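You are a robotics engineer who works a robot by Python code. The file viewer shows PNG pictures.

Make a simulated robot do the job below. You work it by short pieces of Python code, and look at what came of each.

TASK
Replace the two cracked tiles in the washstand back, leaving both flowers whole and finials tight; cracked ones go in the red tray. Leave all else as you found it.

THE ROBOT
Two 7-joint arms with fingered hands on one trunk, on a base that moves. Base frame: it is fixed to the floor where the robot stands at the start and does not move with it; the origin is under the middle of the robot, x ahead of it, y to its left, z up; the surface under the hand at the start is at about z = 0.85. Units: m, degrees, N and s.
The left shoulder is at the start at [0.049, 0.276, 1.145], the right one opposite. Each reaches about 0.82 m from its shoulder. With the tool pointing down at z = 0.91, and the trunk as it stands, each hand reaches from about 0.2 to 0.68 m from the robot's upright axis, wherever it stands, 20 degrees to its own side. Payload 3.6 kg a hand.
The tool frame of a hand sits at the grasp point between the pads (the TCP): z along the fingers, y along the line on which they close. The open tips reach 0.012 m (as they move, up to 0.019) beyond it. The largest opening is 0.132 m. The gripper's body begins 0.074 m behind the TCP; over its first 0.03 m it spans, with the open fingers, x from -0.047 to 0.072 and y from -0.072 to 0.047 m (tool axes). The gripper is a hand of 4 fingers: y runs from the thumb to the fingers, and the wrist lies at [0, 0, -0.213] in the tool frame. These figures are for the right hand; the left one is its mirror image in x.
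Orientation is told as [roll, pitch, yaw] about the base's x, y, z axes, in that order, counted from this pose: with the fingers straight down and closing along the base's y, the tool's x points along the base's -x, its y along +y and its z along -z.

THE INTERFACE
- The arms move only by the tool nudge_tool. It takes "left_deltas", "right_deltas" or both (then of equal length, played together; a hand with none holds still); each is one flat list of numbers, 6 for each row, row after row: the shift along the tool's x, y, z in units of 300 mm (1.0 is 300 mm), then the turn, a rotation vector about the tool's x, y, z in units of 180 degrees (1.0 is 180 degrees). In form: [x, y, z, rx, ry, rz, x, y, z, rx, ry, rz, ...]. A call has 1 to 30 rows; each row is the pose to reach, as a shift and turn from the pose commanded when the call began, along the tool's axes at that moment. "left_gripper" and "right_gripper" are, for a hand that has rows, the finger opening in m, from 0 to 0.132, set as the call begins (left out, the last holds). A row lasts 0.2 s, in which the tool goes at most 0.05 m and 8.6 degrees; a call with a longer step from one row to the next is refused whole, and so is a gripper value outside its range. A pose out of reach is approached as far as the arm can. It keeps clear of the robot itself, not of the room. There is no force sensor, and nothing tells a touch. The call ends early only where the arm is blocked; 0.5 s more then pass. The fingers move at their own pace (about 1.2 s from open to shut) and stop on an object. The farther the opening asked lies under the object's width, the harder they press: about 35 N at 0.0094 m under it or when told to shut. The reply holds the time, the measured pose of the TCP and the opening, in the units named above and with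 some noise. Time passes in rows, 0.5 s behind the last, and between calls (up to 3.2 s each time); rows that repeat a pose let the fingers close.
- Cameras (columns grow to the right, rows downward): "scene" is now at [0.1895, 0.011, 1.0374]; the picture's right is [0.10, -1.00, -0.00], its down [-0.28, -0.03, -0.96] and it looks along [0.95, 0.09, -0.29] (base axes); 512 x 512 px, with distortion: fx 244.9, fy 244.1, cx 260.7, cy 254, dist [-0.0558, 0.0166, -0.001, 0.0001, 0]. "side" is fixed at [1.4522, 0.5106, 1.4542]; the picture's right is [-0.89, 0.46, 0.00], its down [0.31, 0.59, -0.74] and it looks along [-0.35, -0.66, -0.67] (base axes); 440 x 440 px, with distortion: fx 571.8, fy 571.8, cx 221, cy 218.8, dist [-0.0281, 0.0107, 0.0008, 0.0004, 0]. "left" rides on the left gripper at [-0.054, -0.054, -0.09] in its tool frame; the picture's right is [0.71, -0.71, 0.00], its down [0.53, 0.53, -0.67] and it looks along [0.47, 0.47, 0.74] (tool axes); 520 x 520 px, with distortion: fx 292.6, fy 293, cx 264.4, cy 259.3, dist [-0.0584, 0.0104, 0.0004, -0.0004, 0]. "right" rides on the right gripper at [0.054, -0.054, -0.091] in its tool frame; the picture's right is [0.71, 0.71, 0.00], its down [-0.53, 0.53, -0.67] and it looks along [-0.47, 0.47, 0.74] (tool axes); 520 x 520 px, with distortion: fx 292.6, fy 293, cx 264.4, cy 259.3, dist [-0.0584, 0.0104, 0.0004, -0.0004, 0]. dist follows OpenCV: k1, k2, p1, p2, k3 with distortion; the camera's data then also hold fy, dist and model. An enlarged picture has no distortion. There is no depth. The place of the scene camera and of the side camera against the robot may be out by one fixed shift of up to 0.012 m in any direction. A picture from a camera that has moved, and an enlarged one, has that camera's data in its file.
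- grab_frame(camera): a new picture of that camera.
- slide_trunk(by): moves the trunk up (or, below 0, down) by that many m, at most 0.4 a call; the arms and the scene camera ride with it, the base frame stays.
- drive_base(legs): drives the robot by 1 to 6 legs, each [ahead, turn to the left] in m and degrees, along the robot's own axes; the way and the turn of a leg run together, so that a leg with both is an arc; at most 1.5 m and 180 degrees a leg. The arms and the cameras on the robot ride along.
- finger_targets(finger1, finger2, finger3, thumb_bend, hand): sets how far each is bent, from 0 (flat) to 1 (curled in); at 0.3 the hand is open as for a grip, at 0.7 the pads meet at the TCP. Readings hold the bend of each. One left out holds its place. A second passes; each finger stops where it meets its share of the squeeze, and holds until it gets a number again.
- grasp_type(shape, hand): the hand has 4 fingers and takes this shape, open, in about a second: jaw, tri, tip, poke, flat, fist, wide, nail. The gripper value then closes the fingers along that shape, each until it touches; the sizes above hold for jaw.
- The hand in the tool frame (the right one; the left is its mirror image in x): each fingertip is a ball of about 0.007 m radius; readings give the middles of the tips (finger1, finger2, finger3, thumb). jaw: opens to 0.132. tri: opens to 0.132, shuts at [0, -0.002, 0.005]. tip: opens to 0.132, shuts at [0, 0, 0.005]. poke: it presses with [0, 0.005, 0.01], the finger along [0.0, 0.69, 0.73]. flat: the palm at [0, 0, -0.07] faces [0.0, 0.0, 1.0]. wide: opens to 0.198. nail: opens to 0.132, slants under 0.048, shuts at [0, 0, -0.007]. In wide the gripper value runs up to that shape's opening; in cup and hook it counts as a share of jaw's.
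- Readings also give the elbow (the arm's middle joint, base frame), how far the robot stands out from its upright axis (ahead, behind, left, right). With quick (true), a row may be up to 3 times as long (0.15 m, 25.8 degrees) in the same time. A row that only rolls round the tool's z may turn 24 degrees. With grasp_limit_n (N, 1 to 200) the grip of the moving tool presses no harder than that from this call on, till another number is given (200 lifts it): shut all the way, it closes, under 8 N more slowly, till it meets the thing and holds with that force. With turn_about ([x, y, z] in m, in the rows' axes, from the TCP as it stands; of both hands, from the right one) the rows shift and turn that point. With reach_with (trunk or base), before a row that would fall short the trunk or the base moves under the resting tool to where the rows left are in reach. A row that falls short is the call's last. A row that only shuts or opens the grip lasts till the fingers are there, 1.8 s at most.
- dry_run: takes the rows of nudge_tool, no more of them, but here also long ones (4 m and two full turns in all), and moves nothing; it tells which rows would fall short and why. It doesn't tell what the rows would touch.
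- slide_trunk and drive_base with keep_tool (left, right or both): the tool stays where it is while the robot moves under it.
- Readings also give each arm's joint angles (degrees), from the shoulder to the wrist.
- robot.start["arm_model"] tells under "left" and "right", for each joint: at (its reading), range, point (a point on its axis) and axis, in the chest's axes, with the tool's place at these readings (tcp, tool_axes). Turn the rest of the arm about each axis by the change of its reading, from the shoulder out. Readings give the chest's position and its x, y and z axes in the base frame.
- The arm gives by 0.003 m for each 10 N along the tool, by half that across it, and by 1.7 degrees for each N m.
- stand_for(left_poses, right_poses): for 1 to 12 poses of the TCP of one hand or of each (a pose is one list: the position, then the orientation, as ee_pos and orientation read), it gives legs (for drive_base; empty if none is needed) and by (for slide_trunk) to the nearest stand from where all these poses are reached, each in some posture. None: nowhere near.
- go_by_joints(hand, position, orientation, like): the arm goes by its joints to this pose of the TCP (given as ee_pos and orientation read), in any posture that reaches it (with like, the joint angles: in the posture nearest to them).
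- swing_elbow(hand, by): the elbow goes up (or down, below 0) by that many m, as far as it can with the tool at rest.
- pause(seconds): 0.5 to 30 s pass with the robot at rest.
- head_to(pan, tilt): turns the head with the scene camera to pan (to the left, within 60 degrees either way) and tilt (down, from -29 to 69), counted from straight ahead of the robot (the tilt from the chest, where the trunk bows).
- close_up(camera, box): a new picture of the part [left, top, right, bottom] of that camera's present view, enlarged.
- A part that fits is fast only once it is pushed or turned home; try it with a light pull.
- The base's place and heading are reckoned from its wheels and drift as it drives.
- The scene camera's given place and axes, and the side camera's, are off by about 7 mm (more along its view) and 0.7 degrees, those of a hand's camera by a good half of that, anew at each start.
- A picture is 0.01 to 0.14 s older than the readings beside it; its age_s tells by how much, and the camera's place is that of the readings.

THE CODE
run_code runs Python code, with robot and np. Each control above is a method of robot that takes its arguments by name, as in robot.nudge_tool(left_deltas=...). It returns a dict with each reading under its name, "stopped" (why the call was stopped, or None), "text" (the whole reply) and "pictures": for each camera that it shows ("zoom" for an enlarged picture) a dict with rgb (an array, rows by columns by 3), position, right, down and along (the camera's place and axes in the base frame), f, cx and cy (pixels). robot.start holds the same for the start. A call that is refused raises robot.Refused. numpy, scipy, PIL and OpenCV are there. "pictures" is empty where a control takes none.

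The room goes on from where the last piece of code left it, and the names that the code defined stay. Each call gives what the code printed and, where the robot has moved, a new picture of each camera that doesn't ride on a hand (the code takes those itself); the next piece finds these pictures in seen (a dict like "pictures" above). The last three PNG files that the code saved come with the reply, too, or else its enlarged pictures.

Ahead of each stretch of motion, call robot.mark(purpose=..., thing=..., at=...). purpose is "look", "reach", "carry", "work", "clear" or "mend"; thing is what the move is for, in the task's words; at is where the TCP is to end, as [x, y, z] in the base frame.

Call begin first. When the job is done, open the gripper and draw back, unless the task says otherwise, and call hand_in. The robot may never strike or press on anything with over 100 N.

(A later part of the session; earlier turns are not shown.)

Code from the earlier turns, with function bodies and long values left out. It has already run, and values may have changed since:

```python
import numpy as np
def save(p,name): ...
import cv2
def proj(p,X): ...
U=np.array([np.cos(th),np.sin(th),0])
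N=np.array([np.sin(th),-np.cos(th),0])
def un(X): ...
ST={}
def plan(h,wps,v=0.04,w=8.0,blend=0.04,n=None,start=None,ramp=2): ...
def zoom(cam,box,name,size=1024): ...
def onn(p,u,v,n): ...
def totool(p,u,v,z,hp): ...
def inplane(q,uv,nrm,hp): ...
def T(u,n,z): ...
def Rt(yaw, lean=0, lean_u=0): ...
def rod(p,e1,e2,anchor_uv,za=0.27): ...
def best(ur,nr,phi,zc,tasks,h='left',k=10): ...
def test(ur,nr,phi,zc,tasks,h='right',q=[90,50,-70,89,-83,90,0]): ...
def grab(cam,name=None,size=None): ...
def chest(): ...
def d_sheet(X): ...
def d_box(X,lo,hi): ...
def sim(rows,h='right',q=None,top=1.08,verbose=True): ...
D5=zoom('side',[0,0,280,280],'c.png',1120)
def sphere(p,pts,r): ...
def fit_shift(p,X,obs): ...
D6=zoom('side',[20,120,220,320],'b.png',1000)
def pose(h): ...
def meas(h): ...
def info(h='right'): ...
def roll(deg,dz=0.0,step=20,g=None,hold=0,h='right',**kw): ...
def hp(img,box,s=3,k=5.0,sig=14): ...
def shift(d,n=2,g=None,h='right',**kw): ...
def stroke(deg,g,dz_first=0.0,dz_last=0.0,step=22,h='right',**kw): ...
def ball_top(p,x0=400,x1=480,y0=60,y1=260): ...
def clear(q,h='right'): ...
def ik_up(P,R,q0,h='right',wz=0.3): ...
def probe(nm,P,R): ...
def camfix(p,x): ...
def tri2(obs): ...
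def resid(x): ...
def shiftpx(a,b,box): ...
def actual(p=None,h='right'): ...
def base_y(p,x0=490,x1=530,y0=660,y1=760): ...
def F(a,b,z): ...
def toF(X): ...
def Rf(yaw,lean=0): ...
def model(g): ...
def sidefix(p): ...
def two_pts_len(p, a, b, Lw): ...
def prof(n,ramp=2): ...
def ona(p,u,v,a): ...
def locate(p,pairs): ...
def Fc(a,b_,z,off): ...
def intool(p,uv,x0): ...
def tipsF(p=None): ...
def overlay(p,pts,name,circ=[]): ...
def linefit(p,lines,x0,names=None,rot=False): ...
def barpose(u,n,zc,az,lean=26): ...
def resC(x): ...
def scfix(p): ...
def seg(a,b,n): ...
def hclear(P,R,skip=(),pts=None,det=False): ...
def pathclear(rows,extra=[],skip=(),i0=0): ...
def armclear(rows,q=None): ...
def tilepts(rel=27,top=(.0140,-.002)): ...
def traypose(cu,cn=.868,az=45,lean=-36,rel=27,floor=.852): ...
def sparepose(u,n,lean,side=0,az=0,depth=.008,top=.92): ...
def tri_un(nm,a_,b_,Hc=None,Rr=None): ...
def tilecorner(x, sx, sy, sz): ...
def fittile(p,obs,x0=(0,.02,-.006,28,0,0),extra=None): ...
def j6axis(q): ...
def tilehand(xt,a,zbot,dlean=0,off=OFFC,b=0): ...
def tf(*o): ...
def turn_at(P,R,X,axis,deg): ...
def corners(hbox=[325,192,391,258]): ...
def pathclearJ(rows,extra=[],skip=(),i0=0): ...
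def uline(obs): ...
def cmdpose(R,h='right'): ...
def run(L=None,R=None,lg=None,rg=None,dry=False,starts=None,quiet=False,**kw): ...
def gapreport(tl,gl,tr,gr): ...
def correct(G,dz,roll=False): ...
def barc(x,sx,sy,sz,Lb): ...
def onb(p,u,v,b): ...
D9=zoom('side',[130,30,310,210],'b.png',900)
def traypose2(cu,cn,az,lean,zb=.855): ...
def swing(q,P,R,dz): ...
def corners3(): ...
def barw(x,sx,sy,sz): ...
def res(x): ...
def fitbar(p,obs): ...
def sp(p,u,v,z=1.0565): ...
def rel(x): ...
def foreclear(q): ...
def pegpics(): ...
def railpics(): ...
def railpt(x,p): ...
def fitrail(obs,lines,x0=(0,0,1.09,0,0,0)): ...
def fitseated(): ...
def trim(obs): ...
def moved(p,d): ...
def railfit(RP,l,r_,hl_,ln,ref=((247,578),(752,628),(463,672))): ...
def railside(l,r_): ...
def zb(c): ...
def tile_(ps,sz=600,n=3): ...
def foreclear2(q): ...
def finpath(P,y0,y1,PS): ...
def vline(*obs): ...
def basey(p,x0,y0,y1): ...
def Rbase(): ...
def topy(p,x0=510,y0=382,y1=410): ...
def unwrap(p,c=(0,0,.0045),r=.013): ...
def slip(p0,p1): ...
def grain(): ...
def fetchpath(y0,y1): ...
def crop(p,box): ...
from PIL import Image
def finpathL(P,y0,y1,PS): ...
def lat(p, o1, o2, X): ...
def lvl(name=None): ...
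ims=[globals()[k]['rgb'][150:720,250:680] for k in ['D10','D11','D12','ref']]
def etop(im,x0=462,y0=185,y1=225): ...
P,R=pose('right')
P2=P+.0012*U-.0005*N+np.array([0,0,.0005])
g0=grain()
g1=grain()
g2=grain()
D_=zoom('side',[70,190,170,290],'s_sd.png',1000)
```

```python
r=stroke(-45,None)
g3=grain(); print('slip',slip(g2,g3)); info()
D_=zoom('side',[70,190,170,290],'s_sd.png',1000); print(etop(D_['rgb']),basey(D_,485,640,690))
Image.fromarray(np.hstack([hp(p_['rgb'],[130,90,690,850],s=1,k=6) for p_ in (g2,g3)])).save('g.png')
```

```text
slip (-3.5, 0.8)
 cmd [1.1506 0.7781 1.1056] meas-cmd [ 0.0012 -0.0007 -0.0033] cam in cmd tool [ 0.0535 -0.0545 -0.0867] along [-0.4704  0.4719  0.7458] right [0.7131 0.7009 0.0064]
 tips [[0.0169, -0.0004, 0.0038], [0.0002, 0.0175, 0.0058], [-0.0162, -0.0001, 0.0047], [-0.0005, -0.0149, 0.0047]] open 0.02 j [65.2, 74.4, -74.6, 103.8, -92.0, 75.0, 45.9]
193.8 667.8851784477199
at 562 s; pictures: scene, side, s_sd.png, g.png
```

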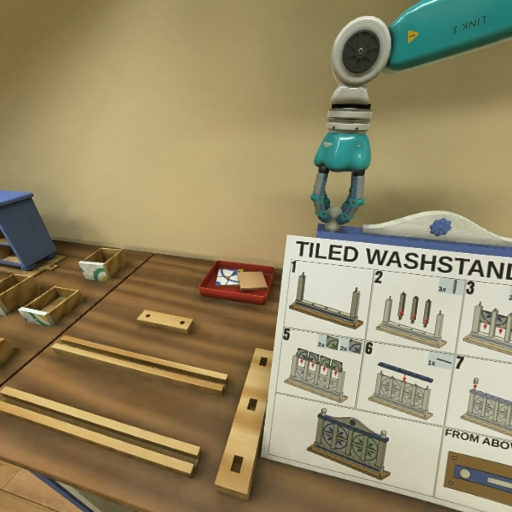

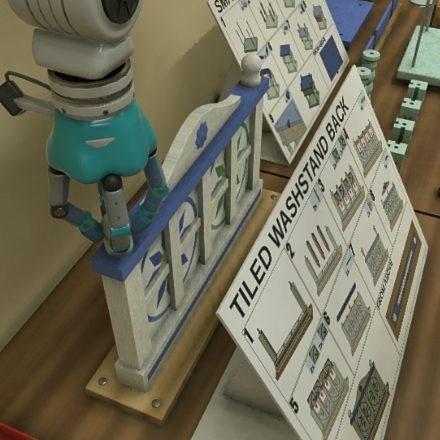

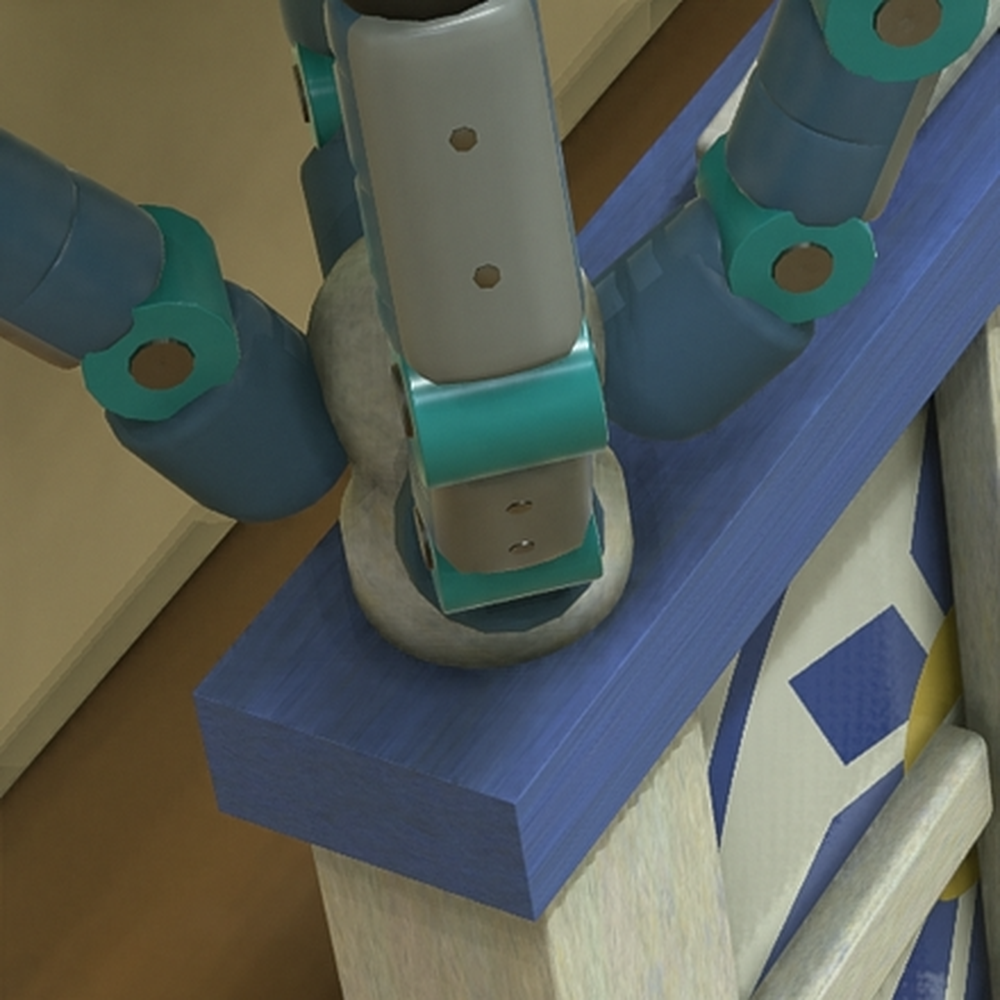

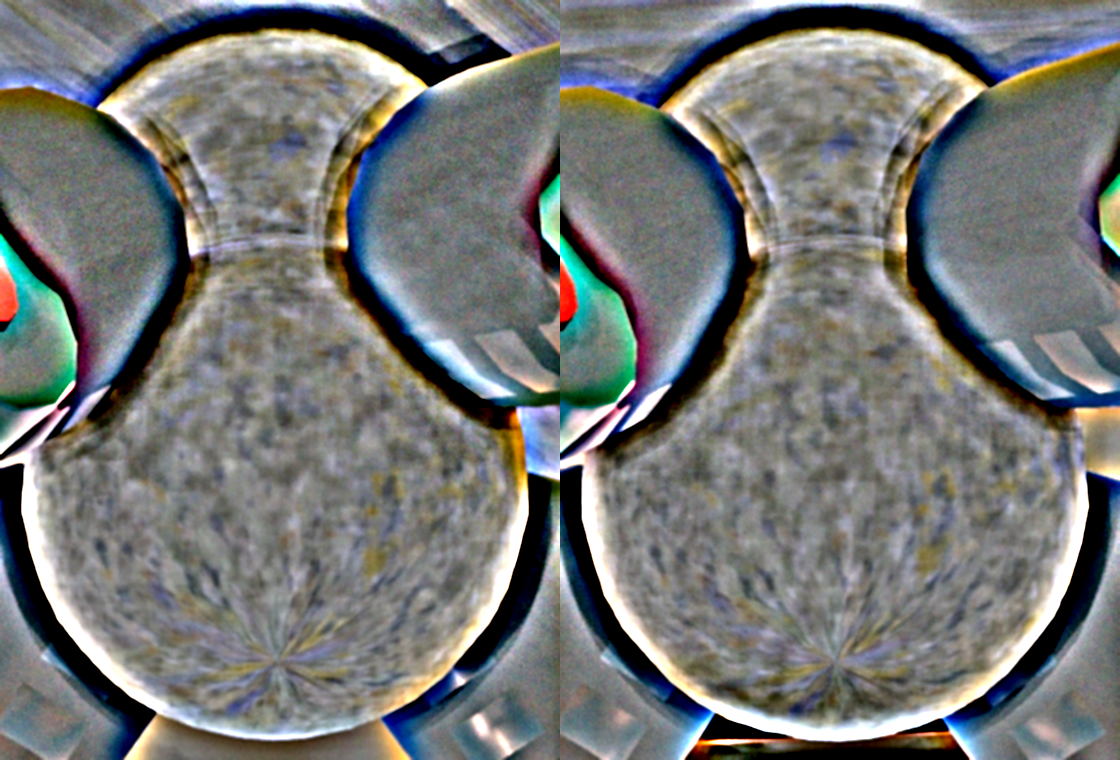

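```python
r=stroke(-25,None)
g4=grain(); print('slip',slip(g3,g4)); info()
D_=zoom('side',[70,190,170,290],'s_sd.png',1000); print(etop(D_['rgb']),basey(D_,485,640,690))
Image.fromarray(np.hstack([hp(p_['rgb'],[130,90,690,850],s=1,k=6) for p_ in (g3,g4)])).save('g.png')
```

```text
slip (-3.0, 0.79)
 cmd [1.1506 0.7781 1.1056] meas-cmd [ 0.0015  0.0003 -0.0041] cam in cmd tool [ 0.0524 -0.055  -0.0866] along [-0.4678  0.4793  0.7426] right [0.7177 0.6964 0.0024]
 tips [[0.0169, -0.0004, 0.0038], [0.0002, 0.0175, 0.0058], [-0.0162, -0.0001, 0.0047], [-0.0005, -0.0149, 0.0047]] open 0.0201 j [67.2, 74.8, -76.7, 103.7, -90.8, 74.5, 70.4]
204.2 664.325475912449
at 563 s; pictures: scene, side, s_sd.png, g.png
```

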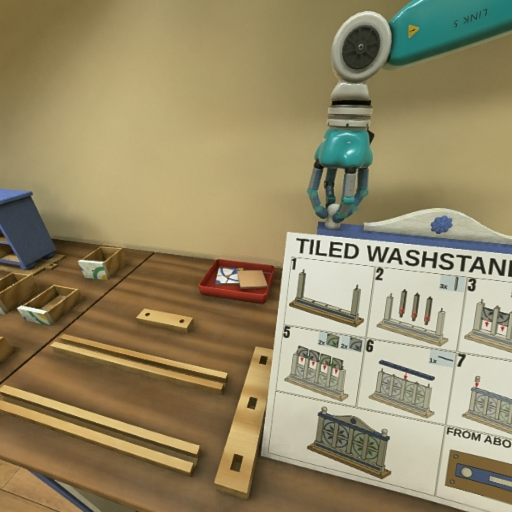

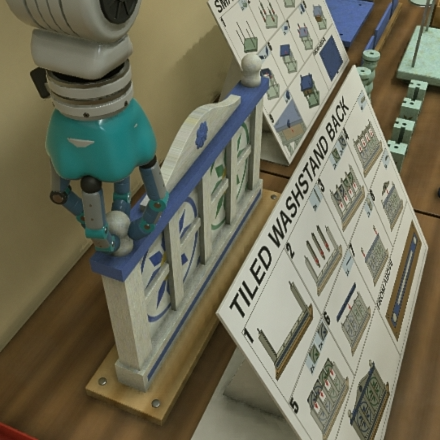

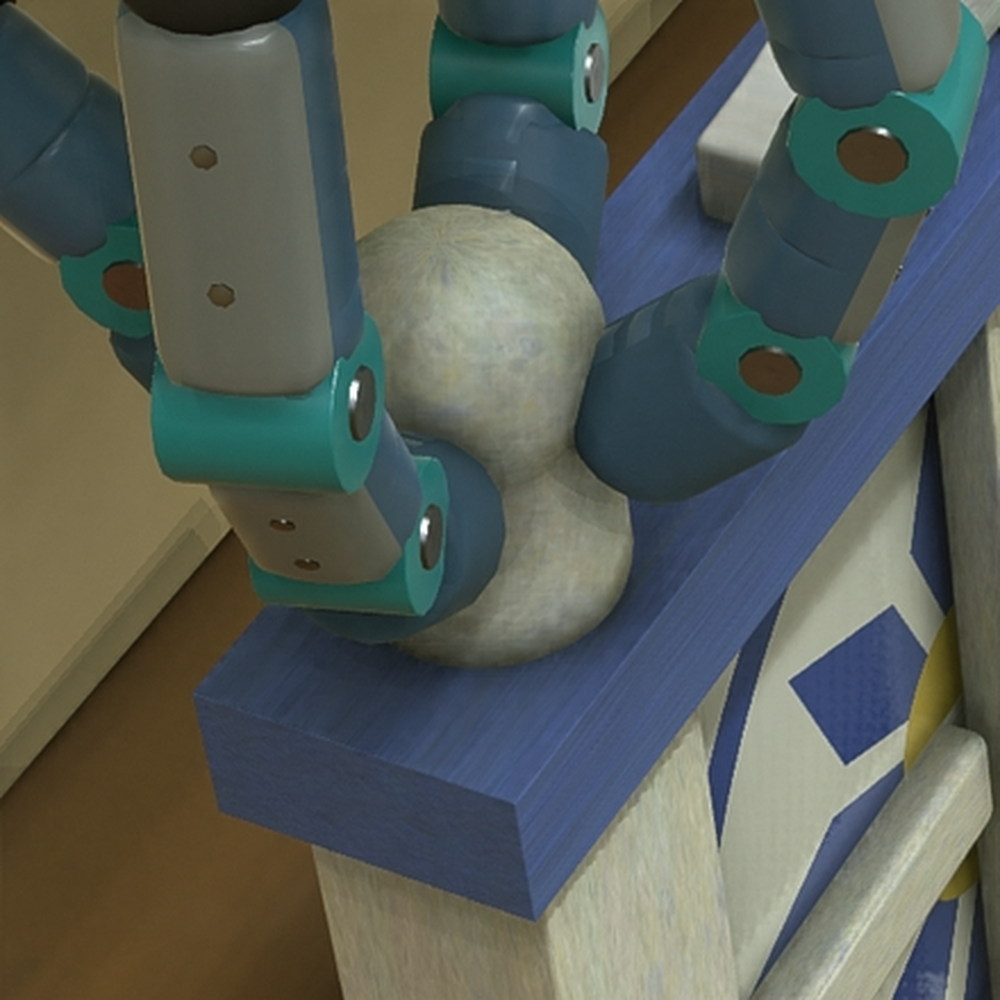

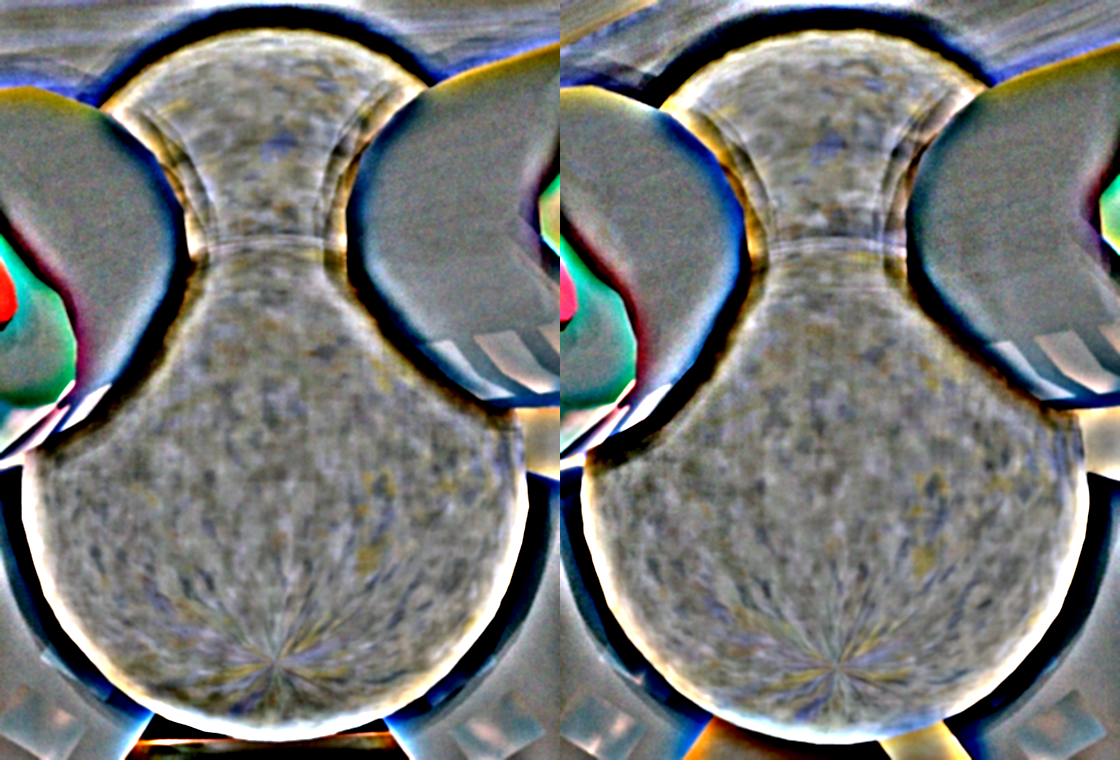

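```python
r=stroke(-20,None)
g5=grain(); print('slip',slip(g4,g5)); info()
D_=zoom('side',[70,190,170,290],'s_sd.png',1000); print(etop(D_['rgb']),basey(D_,485,640,690))
Image.fromarray(np.hstack([hp(p_['rgb'],[130,90,690,850],s=1,k=6) for p_ in (g4,g5)])).save('g.png')
```

```text
slip (42.0, 0.18)
 cmd [1.1506 0.7781 1.1056] meas-cmd [ 0.0017  0.0039 -0.0046] cam in cmd tool [ 0.0515 -0.0582 -0.0849] along [-0.472  0.476  0.742] right [0.7146 0.6995 0.0059]
 tips [[0.0169, 0.0002, 0.0053], [0.0004, 0.0181, 0.0056], [-0.0139, 0.0, 0.0043], [0.0, -0.0126, 0.0037]] open 0.0194 j [66.7, 74.7, -76.1, 103.6, -91.1, 74.7, 90.5]
205.2 666.943336879713
at 564 s; pictures: scene, side, s_sd.png, g.png
```

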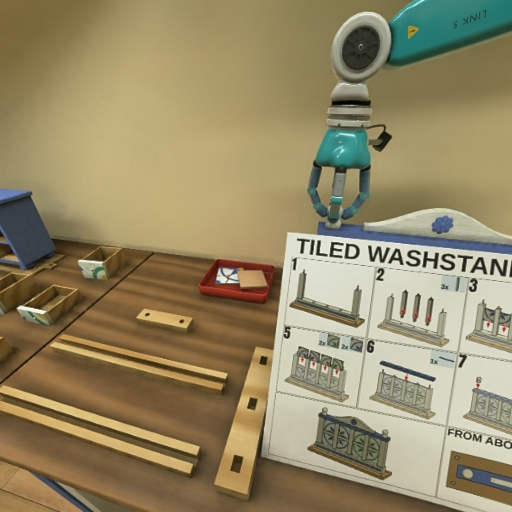

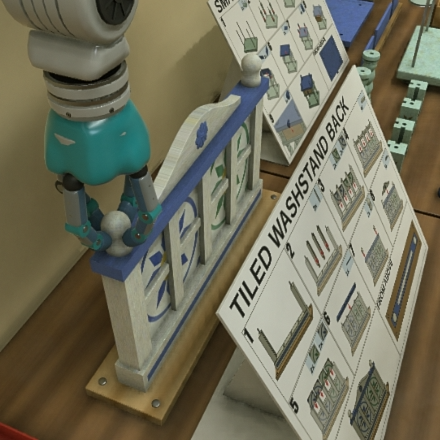

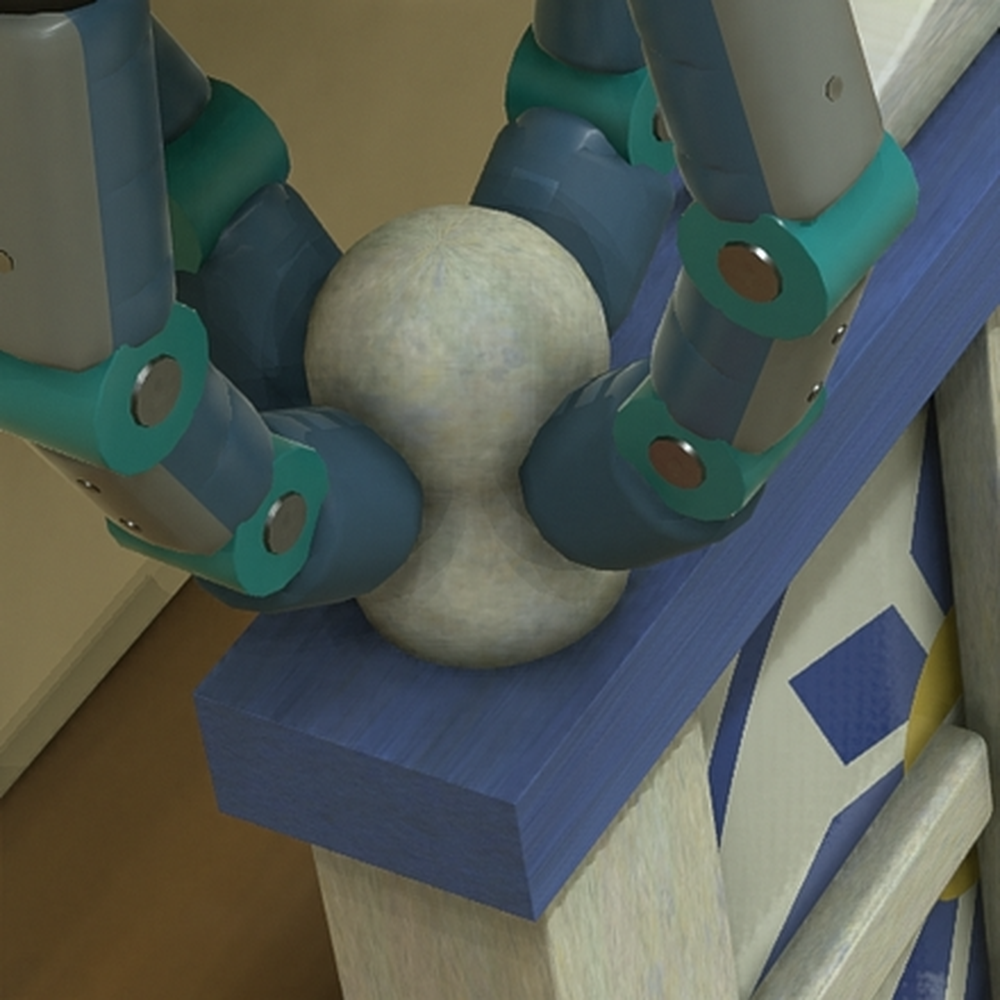

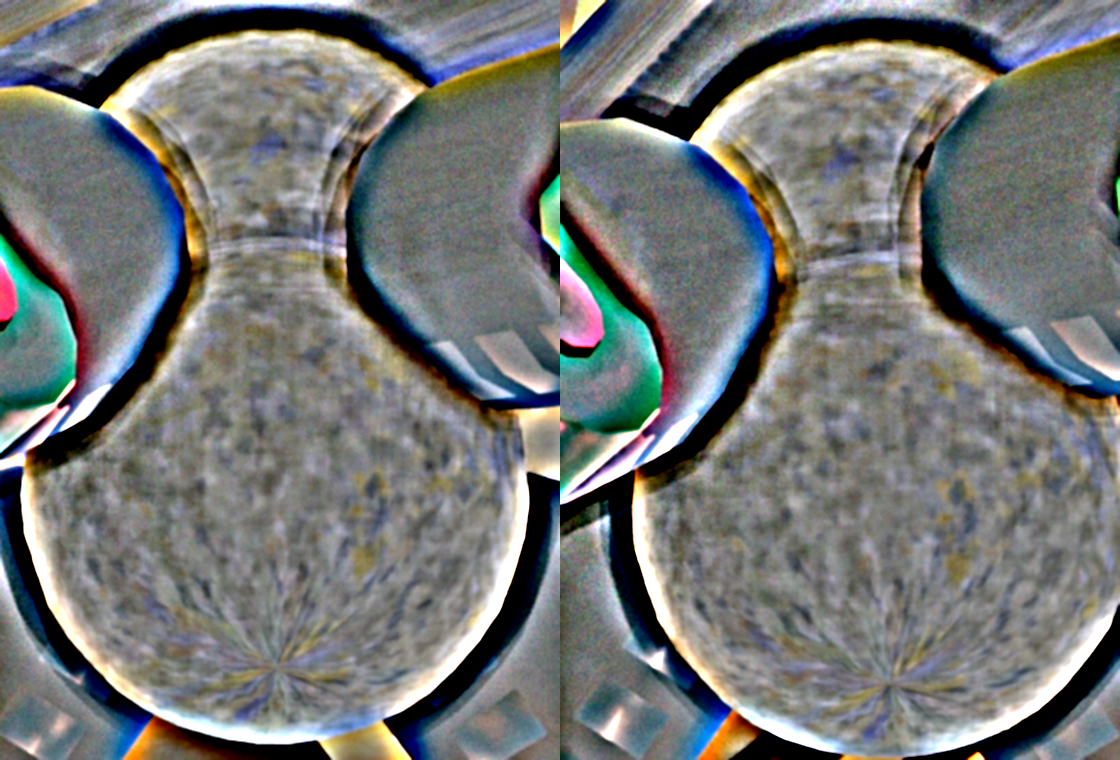

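```python
robot.mark(purpose='clear',thing='left finial',at=[float(x) for x in T(1.15,.76,1.22)])
P,R=pose('right')
r=run(R=[(P,R)],rg=.056,quiet=True,grasp_limit_n=20)
info()
DLend=zoom('side',[70,190,170,290],'s_sd.png',1000); print(etop(DLend['rgb']),basey(DLend,485,640,690))
for k in ['S0','S1','S2','S3','D5','D9','D6']:
    v=globals()[k]; s=v['f']/571.8; n=v['rgb'].shape[0]
    print(k,[round(x,1) for x in (221-v['cx']/s,218.8-v['cy']/s,221+(n-v['cx'])/s,218.8+(n-v['cy'])/s)])
Image.fromarray(np.hstack([cv2.resize(globals()[k]['rgb'],(500,500)) for k in ['S0','S1','S2','S3']])).save('cmp.png')
```

```text
cmd [1.1506 0.7781 1.1056] meas-cmd [ 0.0002 -0.0019  0.0007] cam in cmd tool [ 0.0545 -0.0536 -0.0899] along [-0.4781  0.4706  0.7415] right [0.705  0.7093 0.0043]
 tips [[0.0336, 0.0002, 0.0042], [-0.0001, 0.0355, 0.0047], [-0.0354, -0.0002, 0.0051], [-0.0001, -0.0353, 0.0062]] open 0.0552 j [67.0, 75.1, -75.9, 104.1, -90.6, 75.1, 91.5]
203.7 665.2976898850778
S0 [228.9, 44.4, 276.2, 91.7]
S1 [89.8, 214.9, 150.0, 275.1]
S2 [134.9, 179.9, 195.0, 240.0]
S3 [169.9, 134.9, 230.0, 195.0]
D5 [-2.1, -2.1, 280.1, 280.0]
D9 [129.5, 29.1, 310.3, 209.9]
D6 [18.9, 119.3, 219.9, 320.3]
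at 565 s; pictures: scene, side, s_sd.png, cmp.png
```

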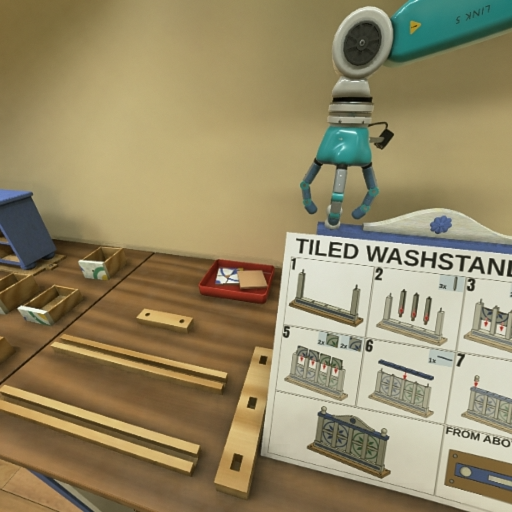

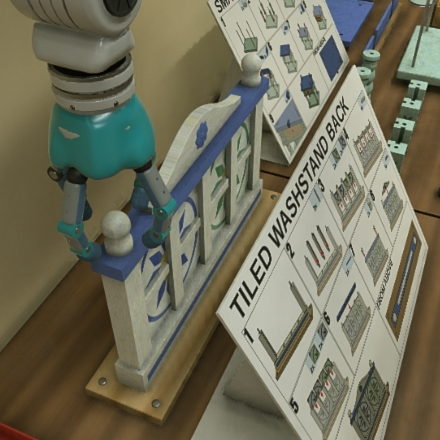

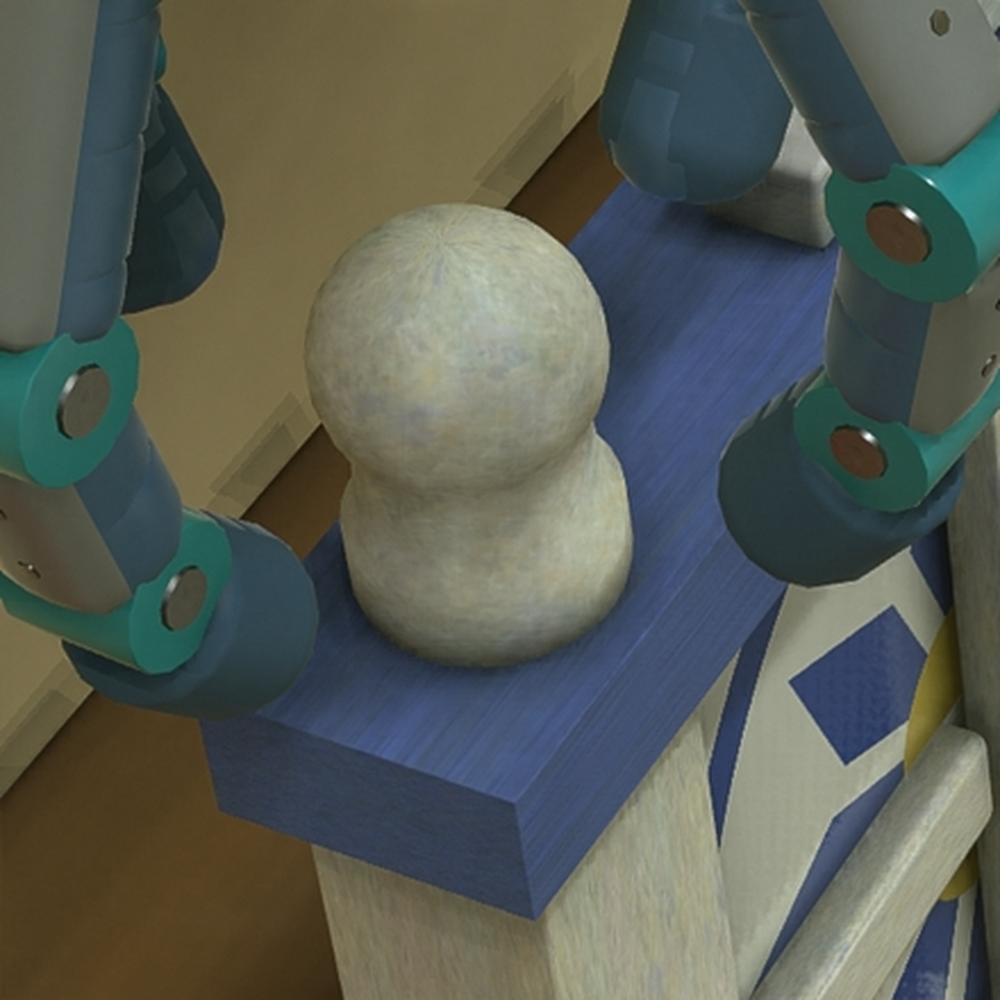

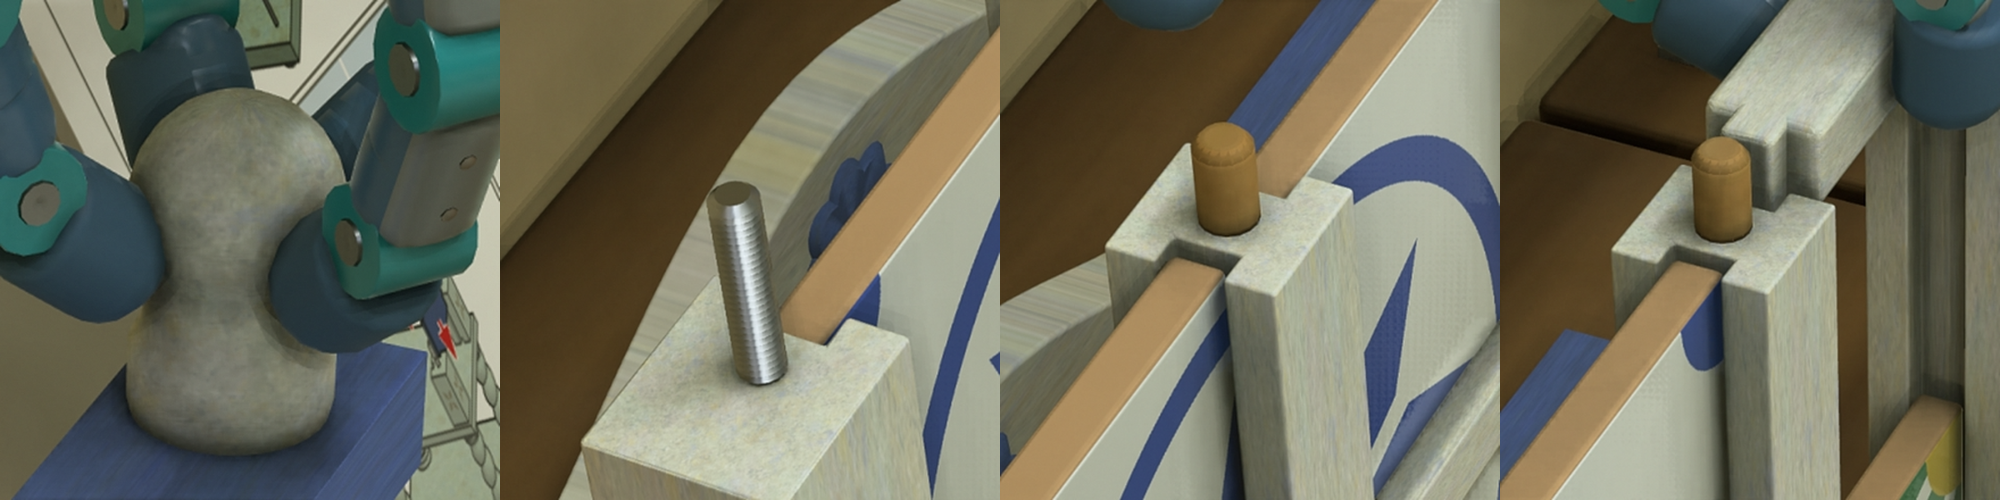

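```python
N6=zoom('side',[20,120,220,320],None,1000); N9=zoom('side',[130,30,310,210],None,900); N5=zoom('side',[0,0,280,280],None,1120)
print(N6['f'],D6['f'],N6['cx'],D6['cx'],N9['f'],D9['f'],N9['cx'],D9['cx'],N5['f'],D5['f'])
Image.fromarray(np.vstack([np.hstack([cv2.resize(p_['rgb'],(600,600)) for p_ in (D5,D6,D9)]),np.hstack([cv2.resize(p_['rgb'],(600,600)) for p_ in (N5,N6,N9)])])).save('cmp.png')
```

```text
2845.0 2845.0 1005.4090909090911 1005.4090909090911 2845.2272727272725 2845.2272727272725 455.4318181818182 455.4318181818182 2269.5272727272727 2269.5272727272727
at 565 s; pictures: cmp.png
```

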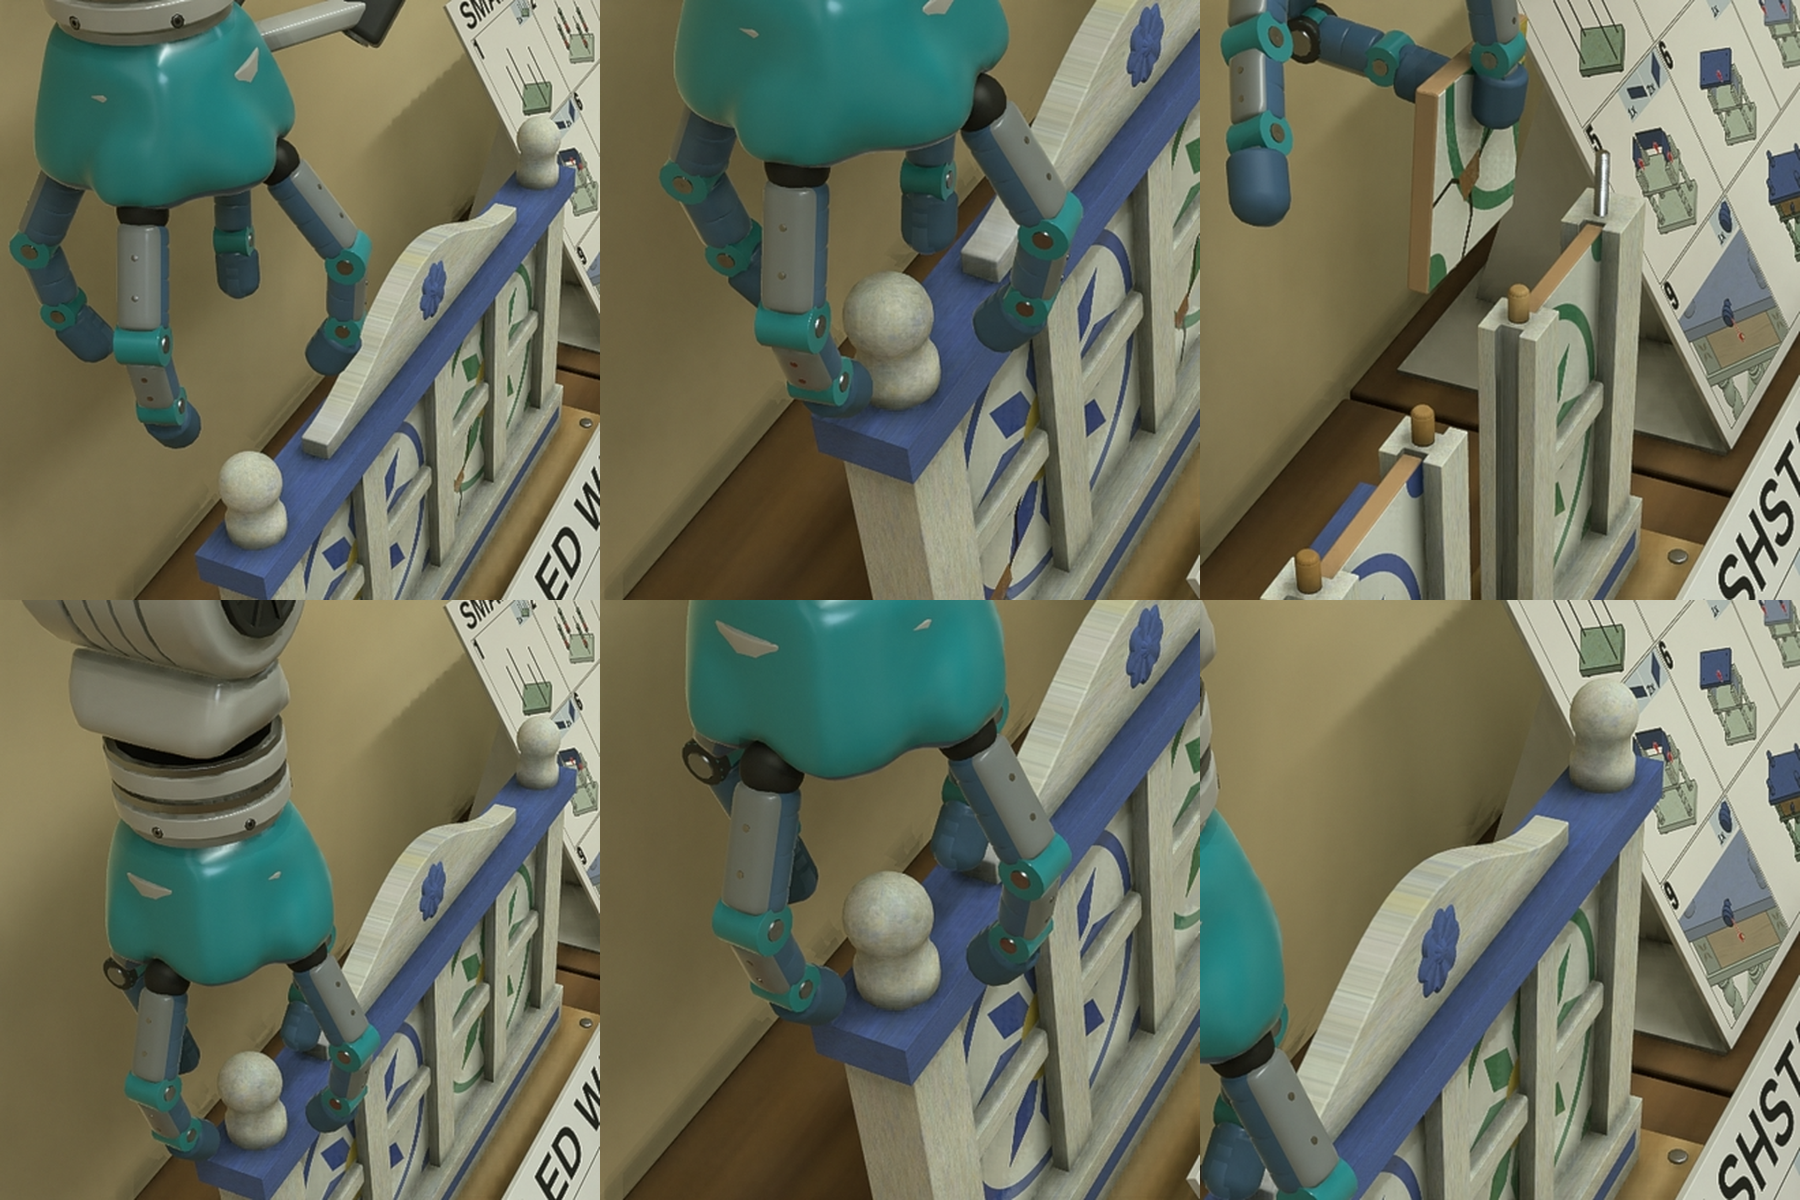

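```python
def reg(a,b,box):
    x0,y0,x1,y1=box
    f=lambda im: cv2.GaussianBlur(im.astype(np.float32)[...,:].mean(2) if False else np.log(im.astype(np.float32)[...,1]+5),(0,0),1.0)
    A_=f(a)[y0:y1,x0:x1].copy(); B_=f(b)[y0-6:y1+6,x0-6:x1+6].copy()
    W_=np.array([[1,0,6],[0,1,6]],np.float32)
    cc,W_=cv2.findTransformECC(A_,B_,W_,cv2.MOTION_TRANSLATION,(3,100,1e-6),None,1)
    return round(cc,3),(W_[:,2]-6).round(2)
print('left ball top',reg(D5['rgb'],N5['rgb'],[420,832,500,870]))
print('left ball top (D6)',reg(D6['rgb'],N6['rgb'],[440,440,530,490]))
print('left base',reg(D5['rgb'],N5['rgb'],[450,1000,530,1040]))
print('right ball',reg(D5['rgb'],N5['rgb'],[955,200,1055,290]))
print('right base',reg(D5['rgb'],N5['rgb'],[965,320,1050,365]))
print('sheet ref',reg(D5['rgb'],N5['rgb'],[960,20,1100,180]))
print('crest',reg(D5['rgb'],N5['rgb'],[760,400,900,600]))
print('px per mm of height: left',(proj(N5,T(1.152,.779,1.099))-proj(N5,T(1.152,.779,1.1))),'right',(proj(N5,T(.818,.776,1.099))-proj(N5,T(.818,.776,1.1))))
Image.fromarray(np.hstack([cv2.resize(p_['rgb'][190:390,930:1090],(480,600),interpolation=cv2.INTER_CUBIC) for p_ in (D5,N5)]+[cv2.resize(p_['rgb'][830:1050,390:566],(480,600),interpolation=cv2.INTER_CUBIC) for p_ in (D5,N5)])).save('cmp.png')
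```

```text
left ball top (0.978, array([0.43, 0.23], dtype=float32))
left ball top (D6) (0.992, array([-0.27, -0.1 ], dtype=float32))
left base (0.986, array([-0.29,  0.99], dtype=float32))
right ball (0.997, array([ 0.01, -0.01], dtype=float32))
right base (0.995, array([-0.31,  0.09], dtype=float32))
sheet ref (1.0, array([0.  , 0.01], dtype=float32))
crest (0.998, array([-0.85,  1.64], dtype=float32))
px per mm of height: left [[0.6608 3.2054]] right [[-0.0549  2.812 ]]
at 565 s; pictures: cmp.png
```

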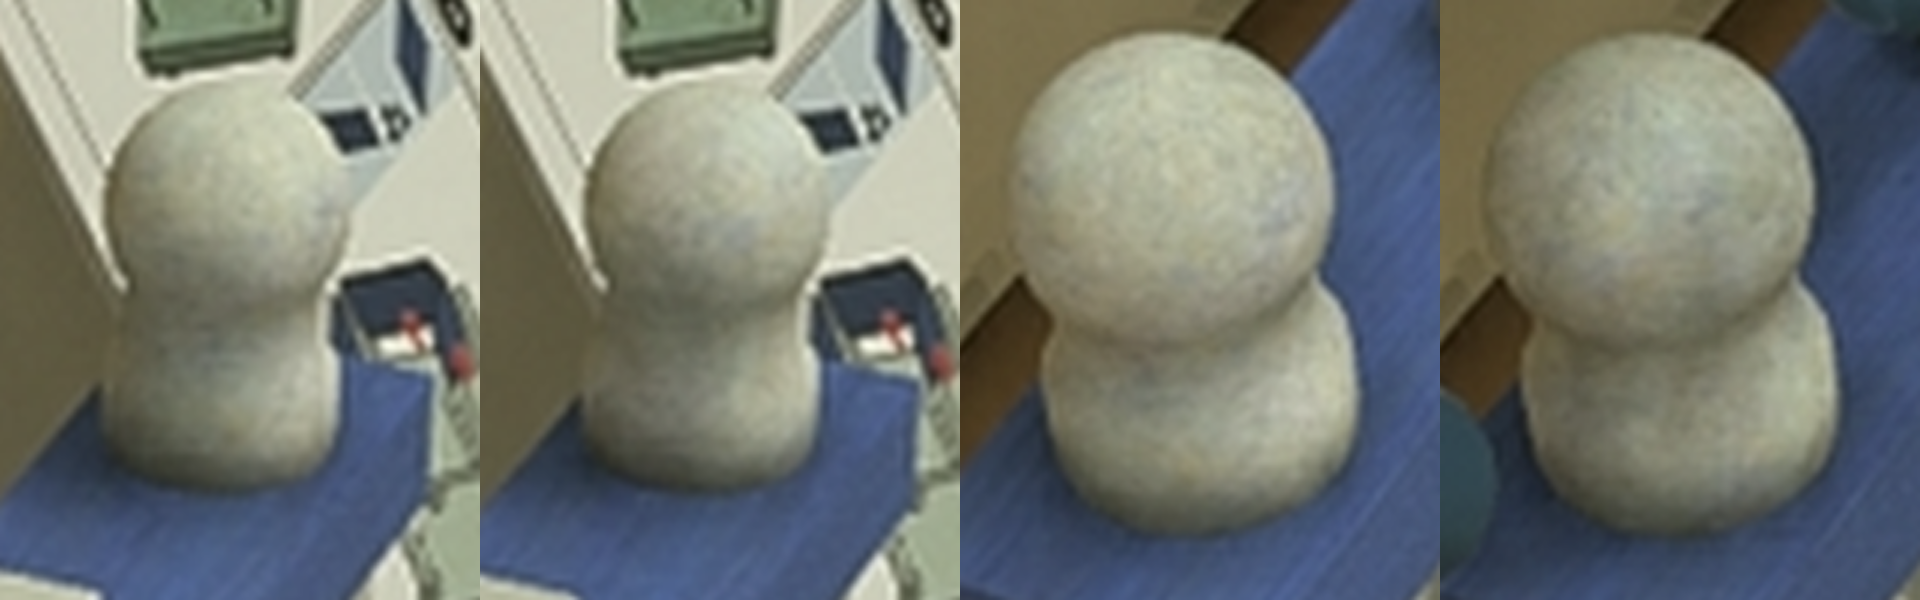

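```python
P,R=pose('right')
PE=T(1.13,.68,1.27)
rows=plan('right',[(P+[0,0,.07],R),(PE,R)],v=.035,w=8,blend=.03)
print(len(rows),pathclearJ(rows,skip=('finL',),i0=2)); q=sim(rows); print(armclear(rows))
r=run(R=rows,dry=True)
ok='every row is in reach' in r or 'every row is in reach' in r['text']
print(ok, un(pose('left')[0]))
```

```text
8 {}
end q [ 83.  85. -66. 124. -73.  92. 107.] elbow [0.8434 0.7172 1.4662] {'reach': (-0.0, 7), 'ang': (-0.0, 7), 'jmargin': (19.556, 7)}
((0.195, 0), np.float64(0.0), array([ 83.,  85., -66., 124., -73.,  92., 107.]))
8 rows: every row is in reach
True [1.5321 0.4607 1.2512]
at 565 s; pictures: scene, side
```

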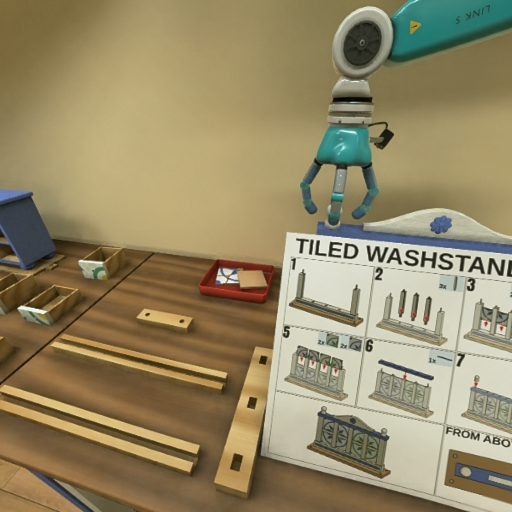

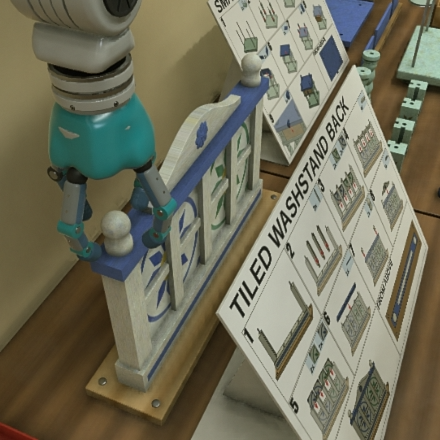

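```python
PE=T(1.14,.67,1.25)
rows=plan('right',[(P+[0,0,.075],R),(PE,R)],v=.035,w=8,blend=.03)
print(len(rows),pathclearJ(rows,skip=('finL',),i0=2)); q=sim(rows)
robot.mark(purpose='clear',thing='left finial',at=[float(x) for x in PE])
r=run(R=rows,rg=.085,quiet=True)
print(un(meas('right')[0]),ST['right_opening'],ST['left_opening'])
E1=zoom('side',[70,40,300,420],'e1.png',1200); E2=zoom('side',[120,140,260,340],'e2.png',1200); E3=grab('right','e3.png',1040)
```

```text
8 {}
end q [ 81.  82. -67. 126. -75.  90. 110.] elbow [0.8554 0.7228 1.4579] {'reach': (-0.0, 7), 'ang': (-0.0, 7), 'jmargin': (18.108, 7)}
[1.1417 0.6702 1.2524] 0.0849 0.1318
at 567 s; pictures: scene, side, e1.png, e2.png, e3.png
```

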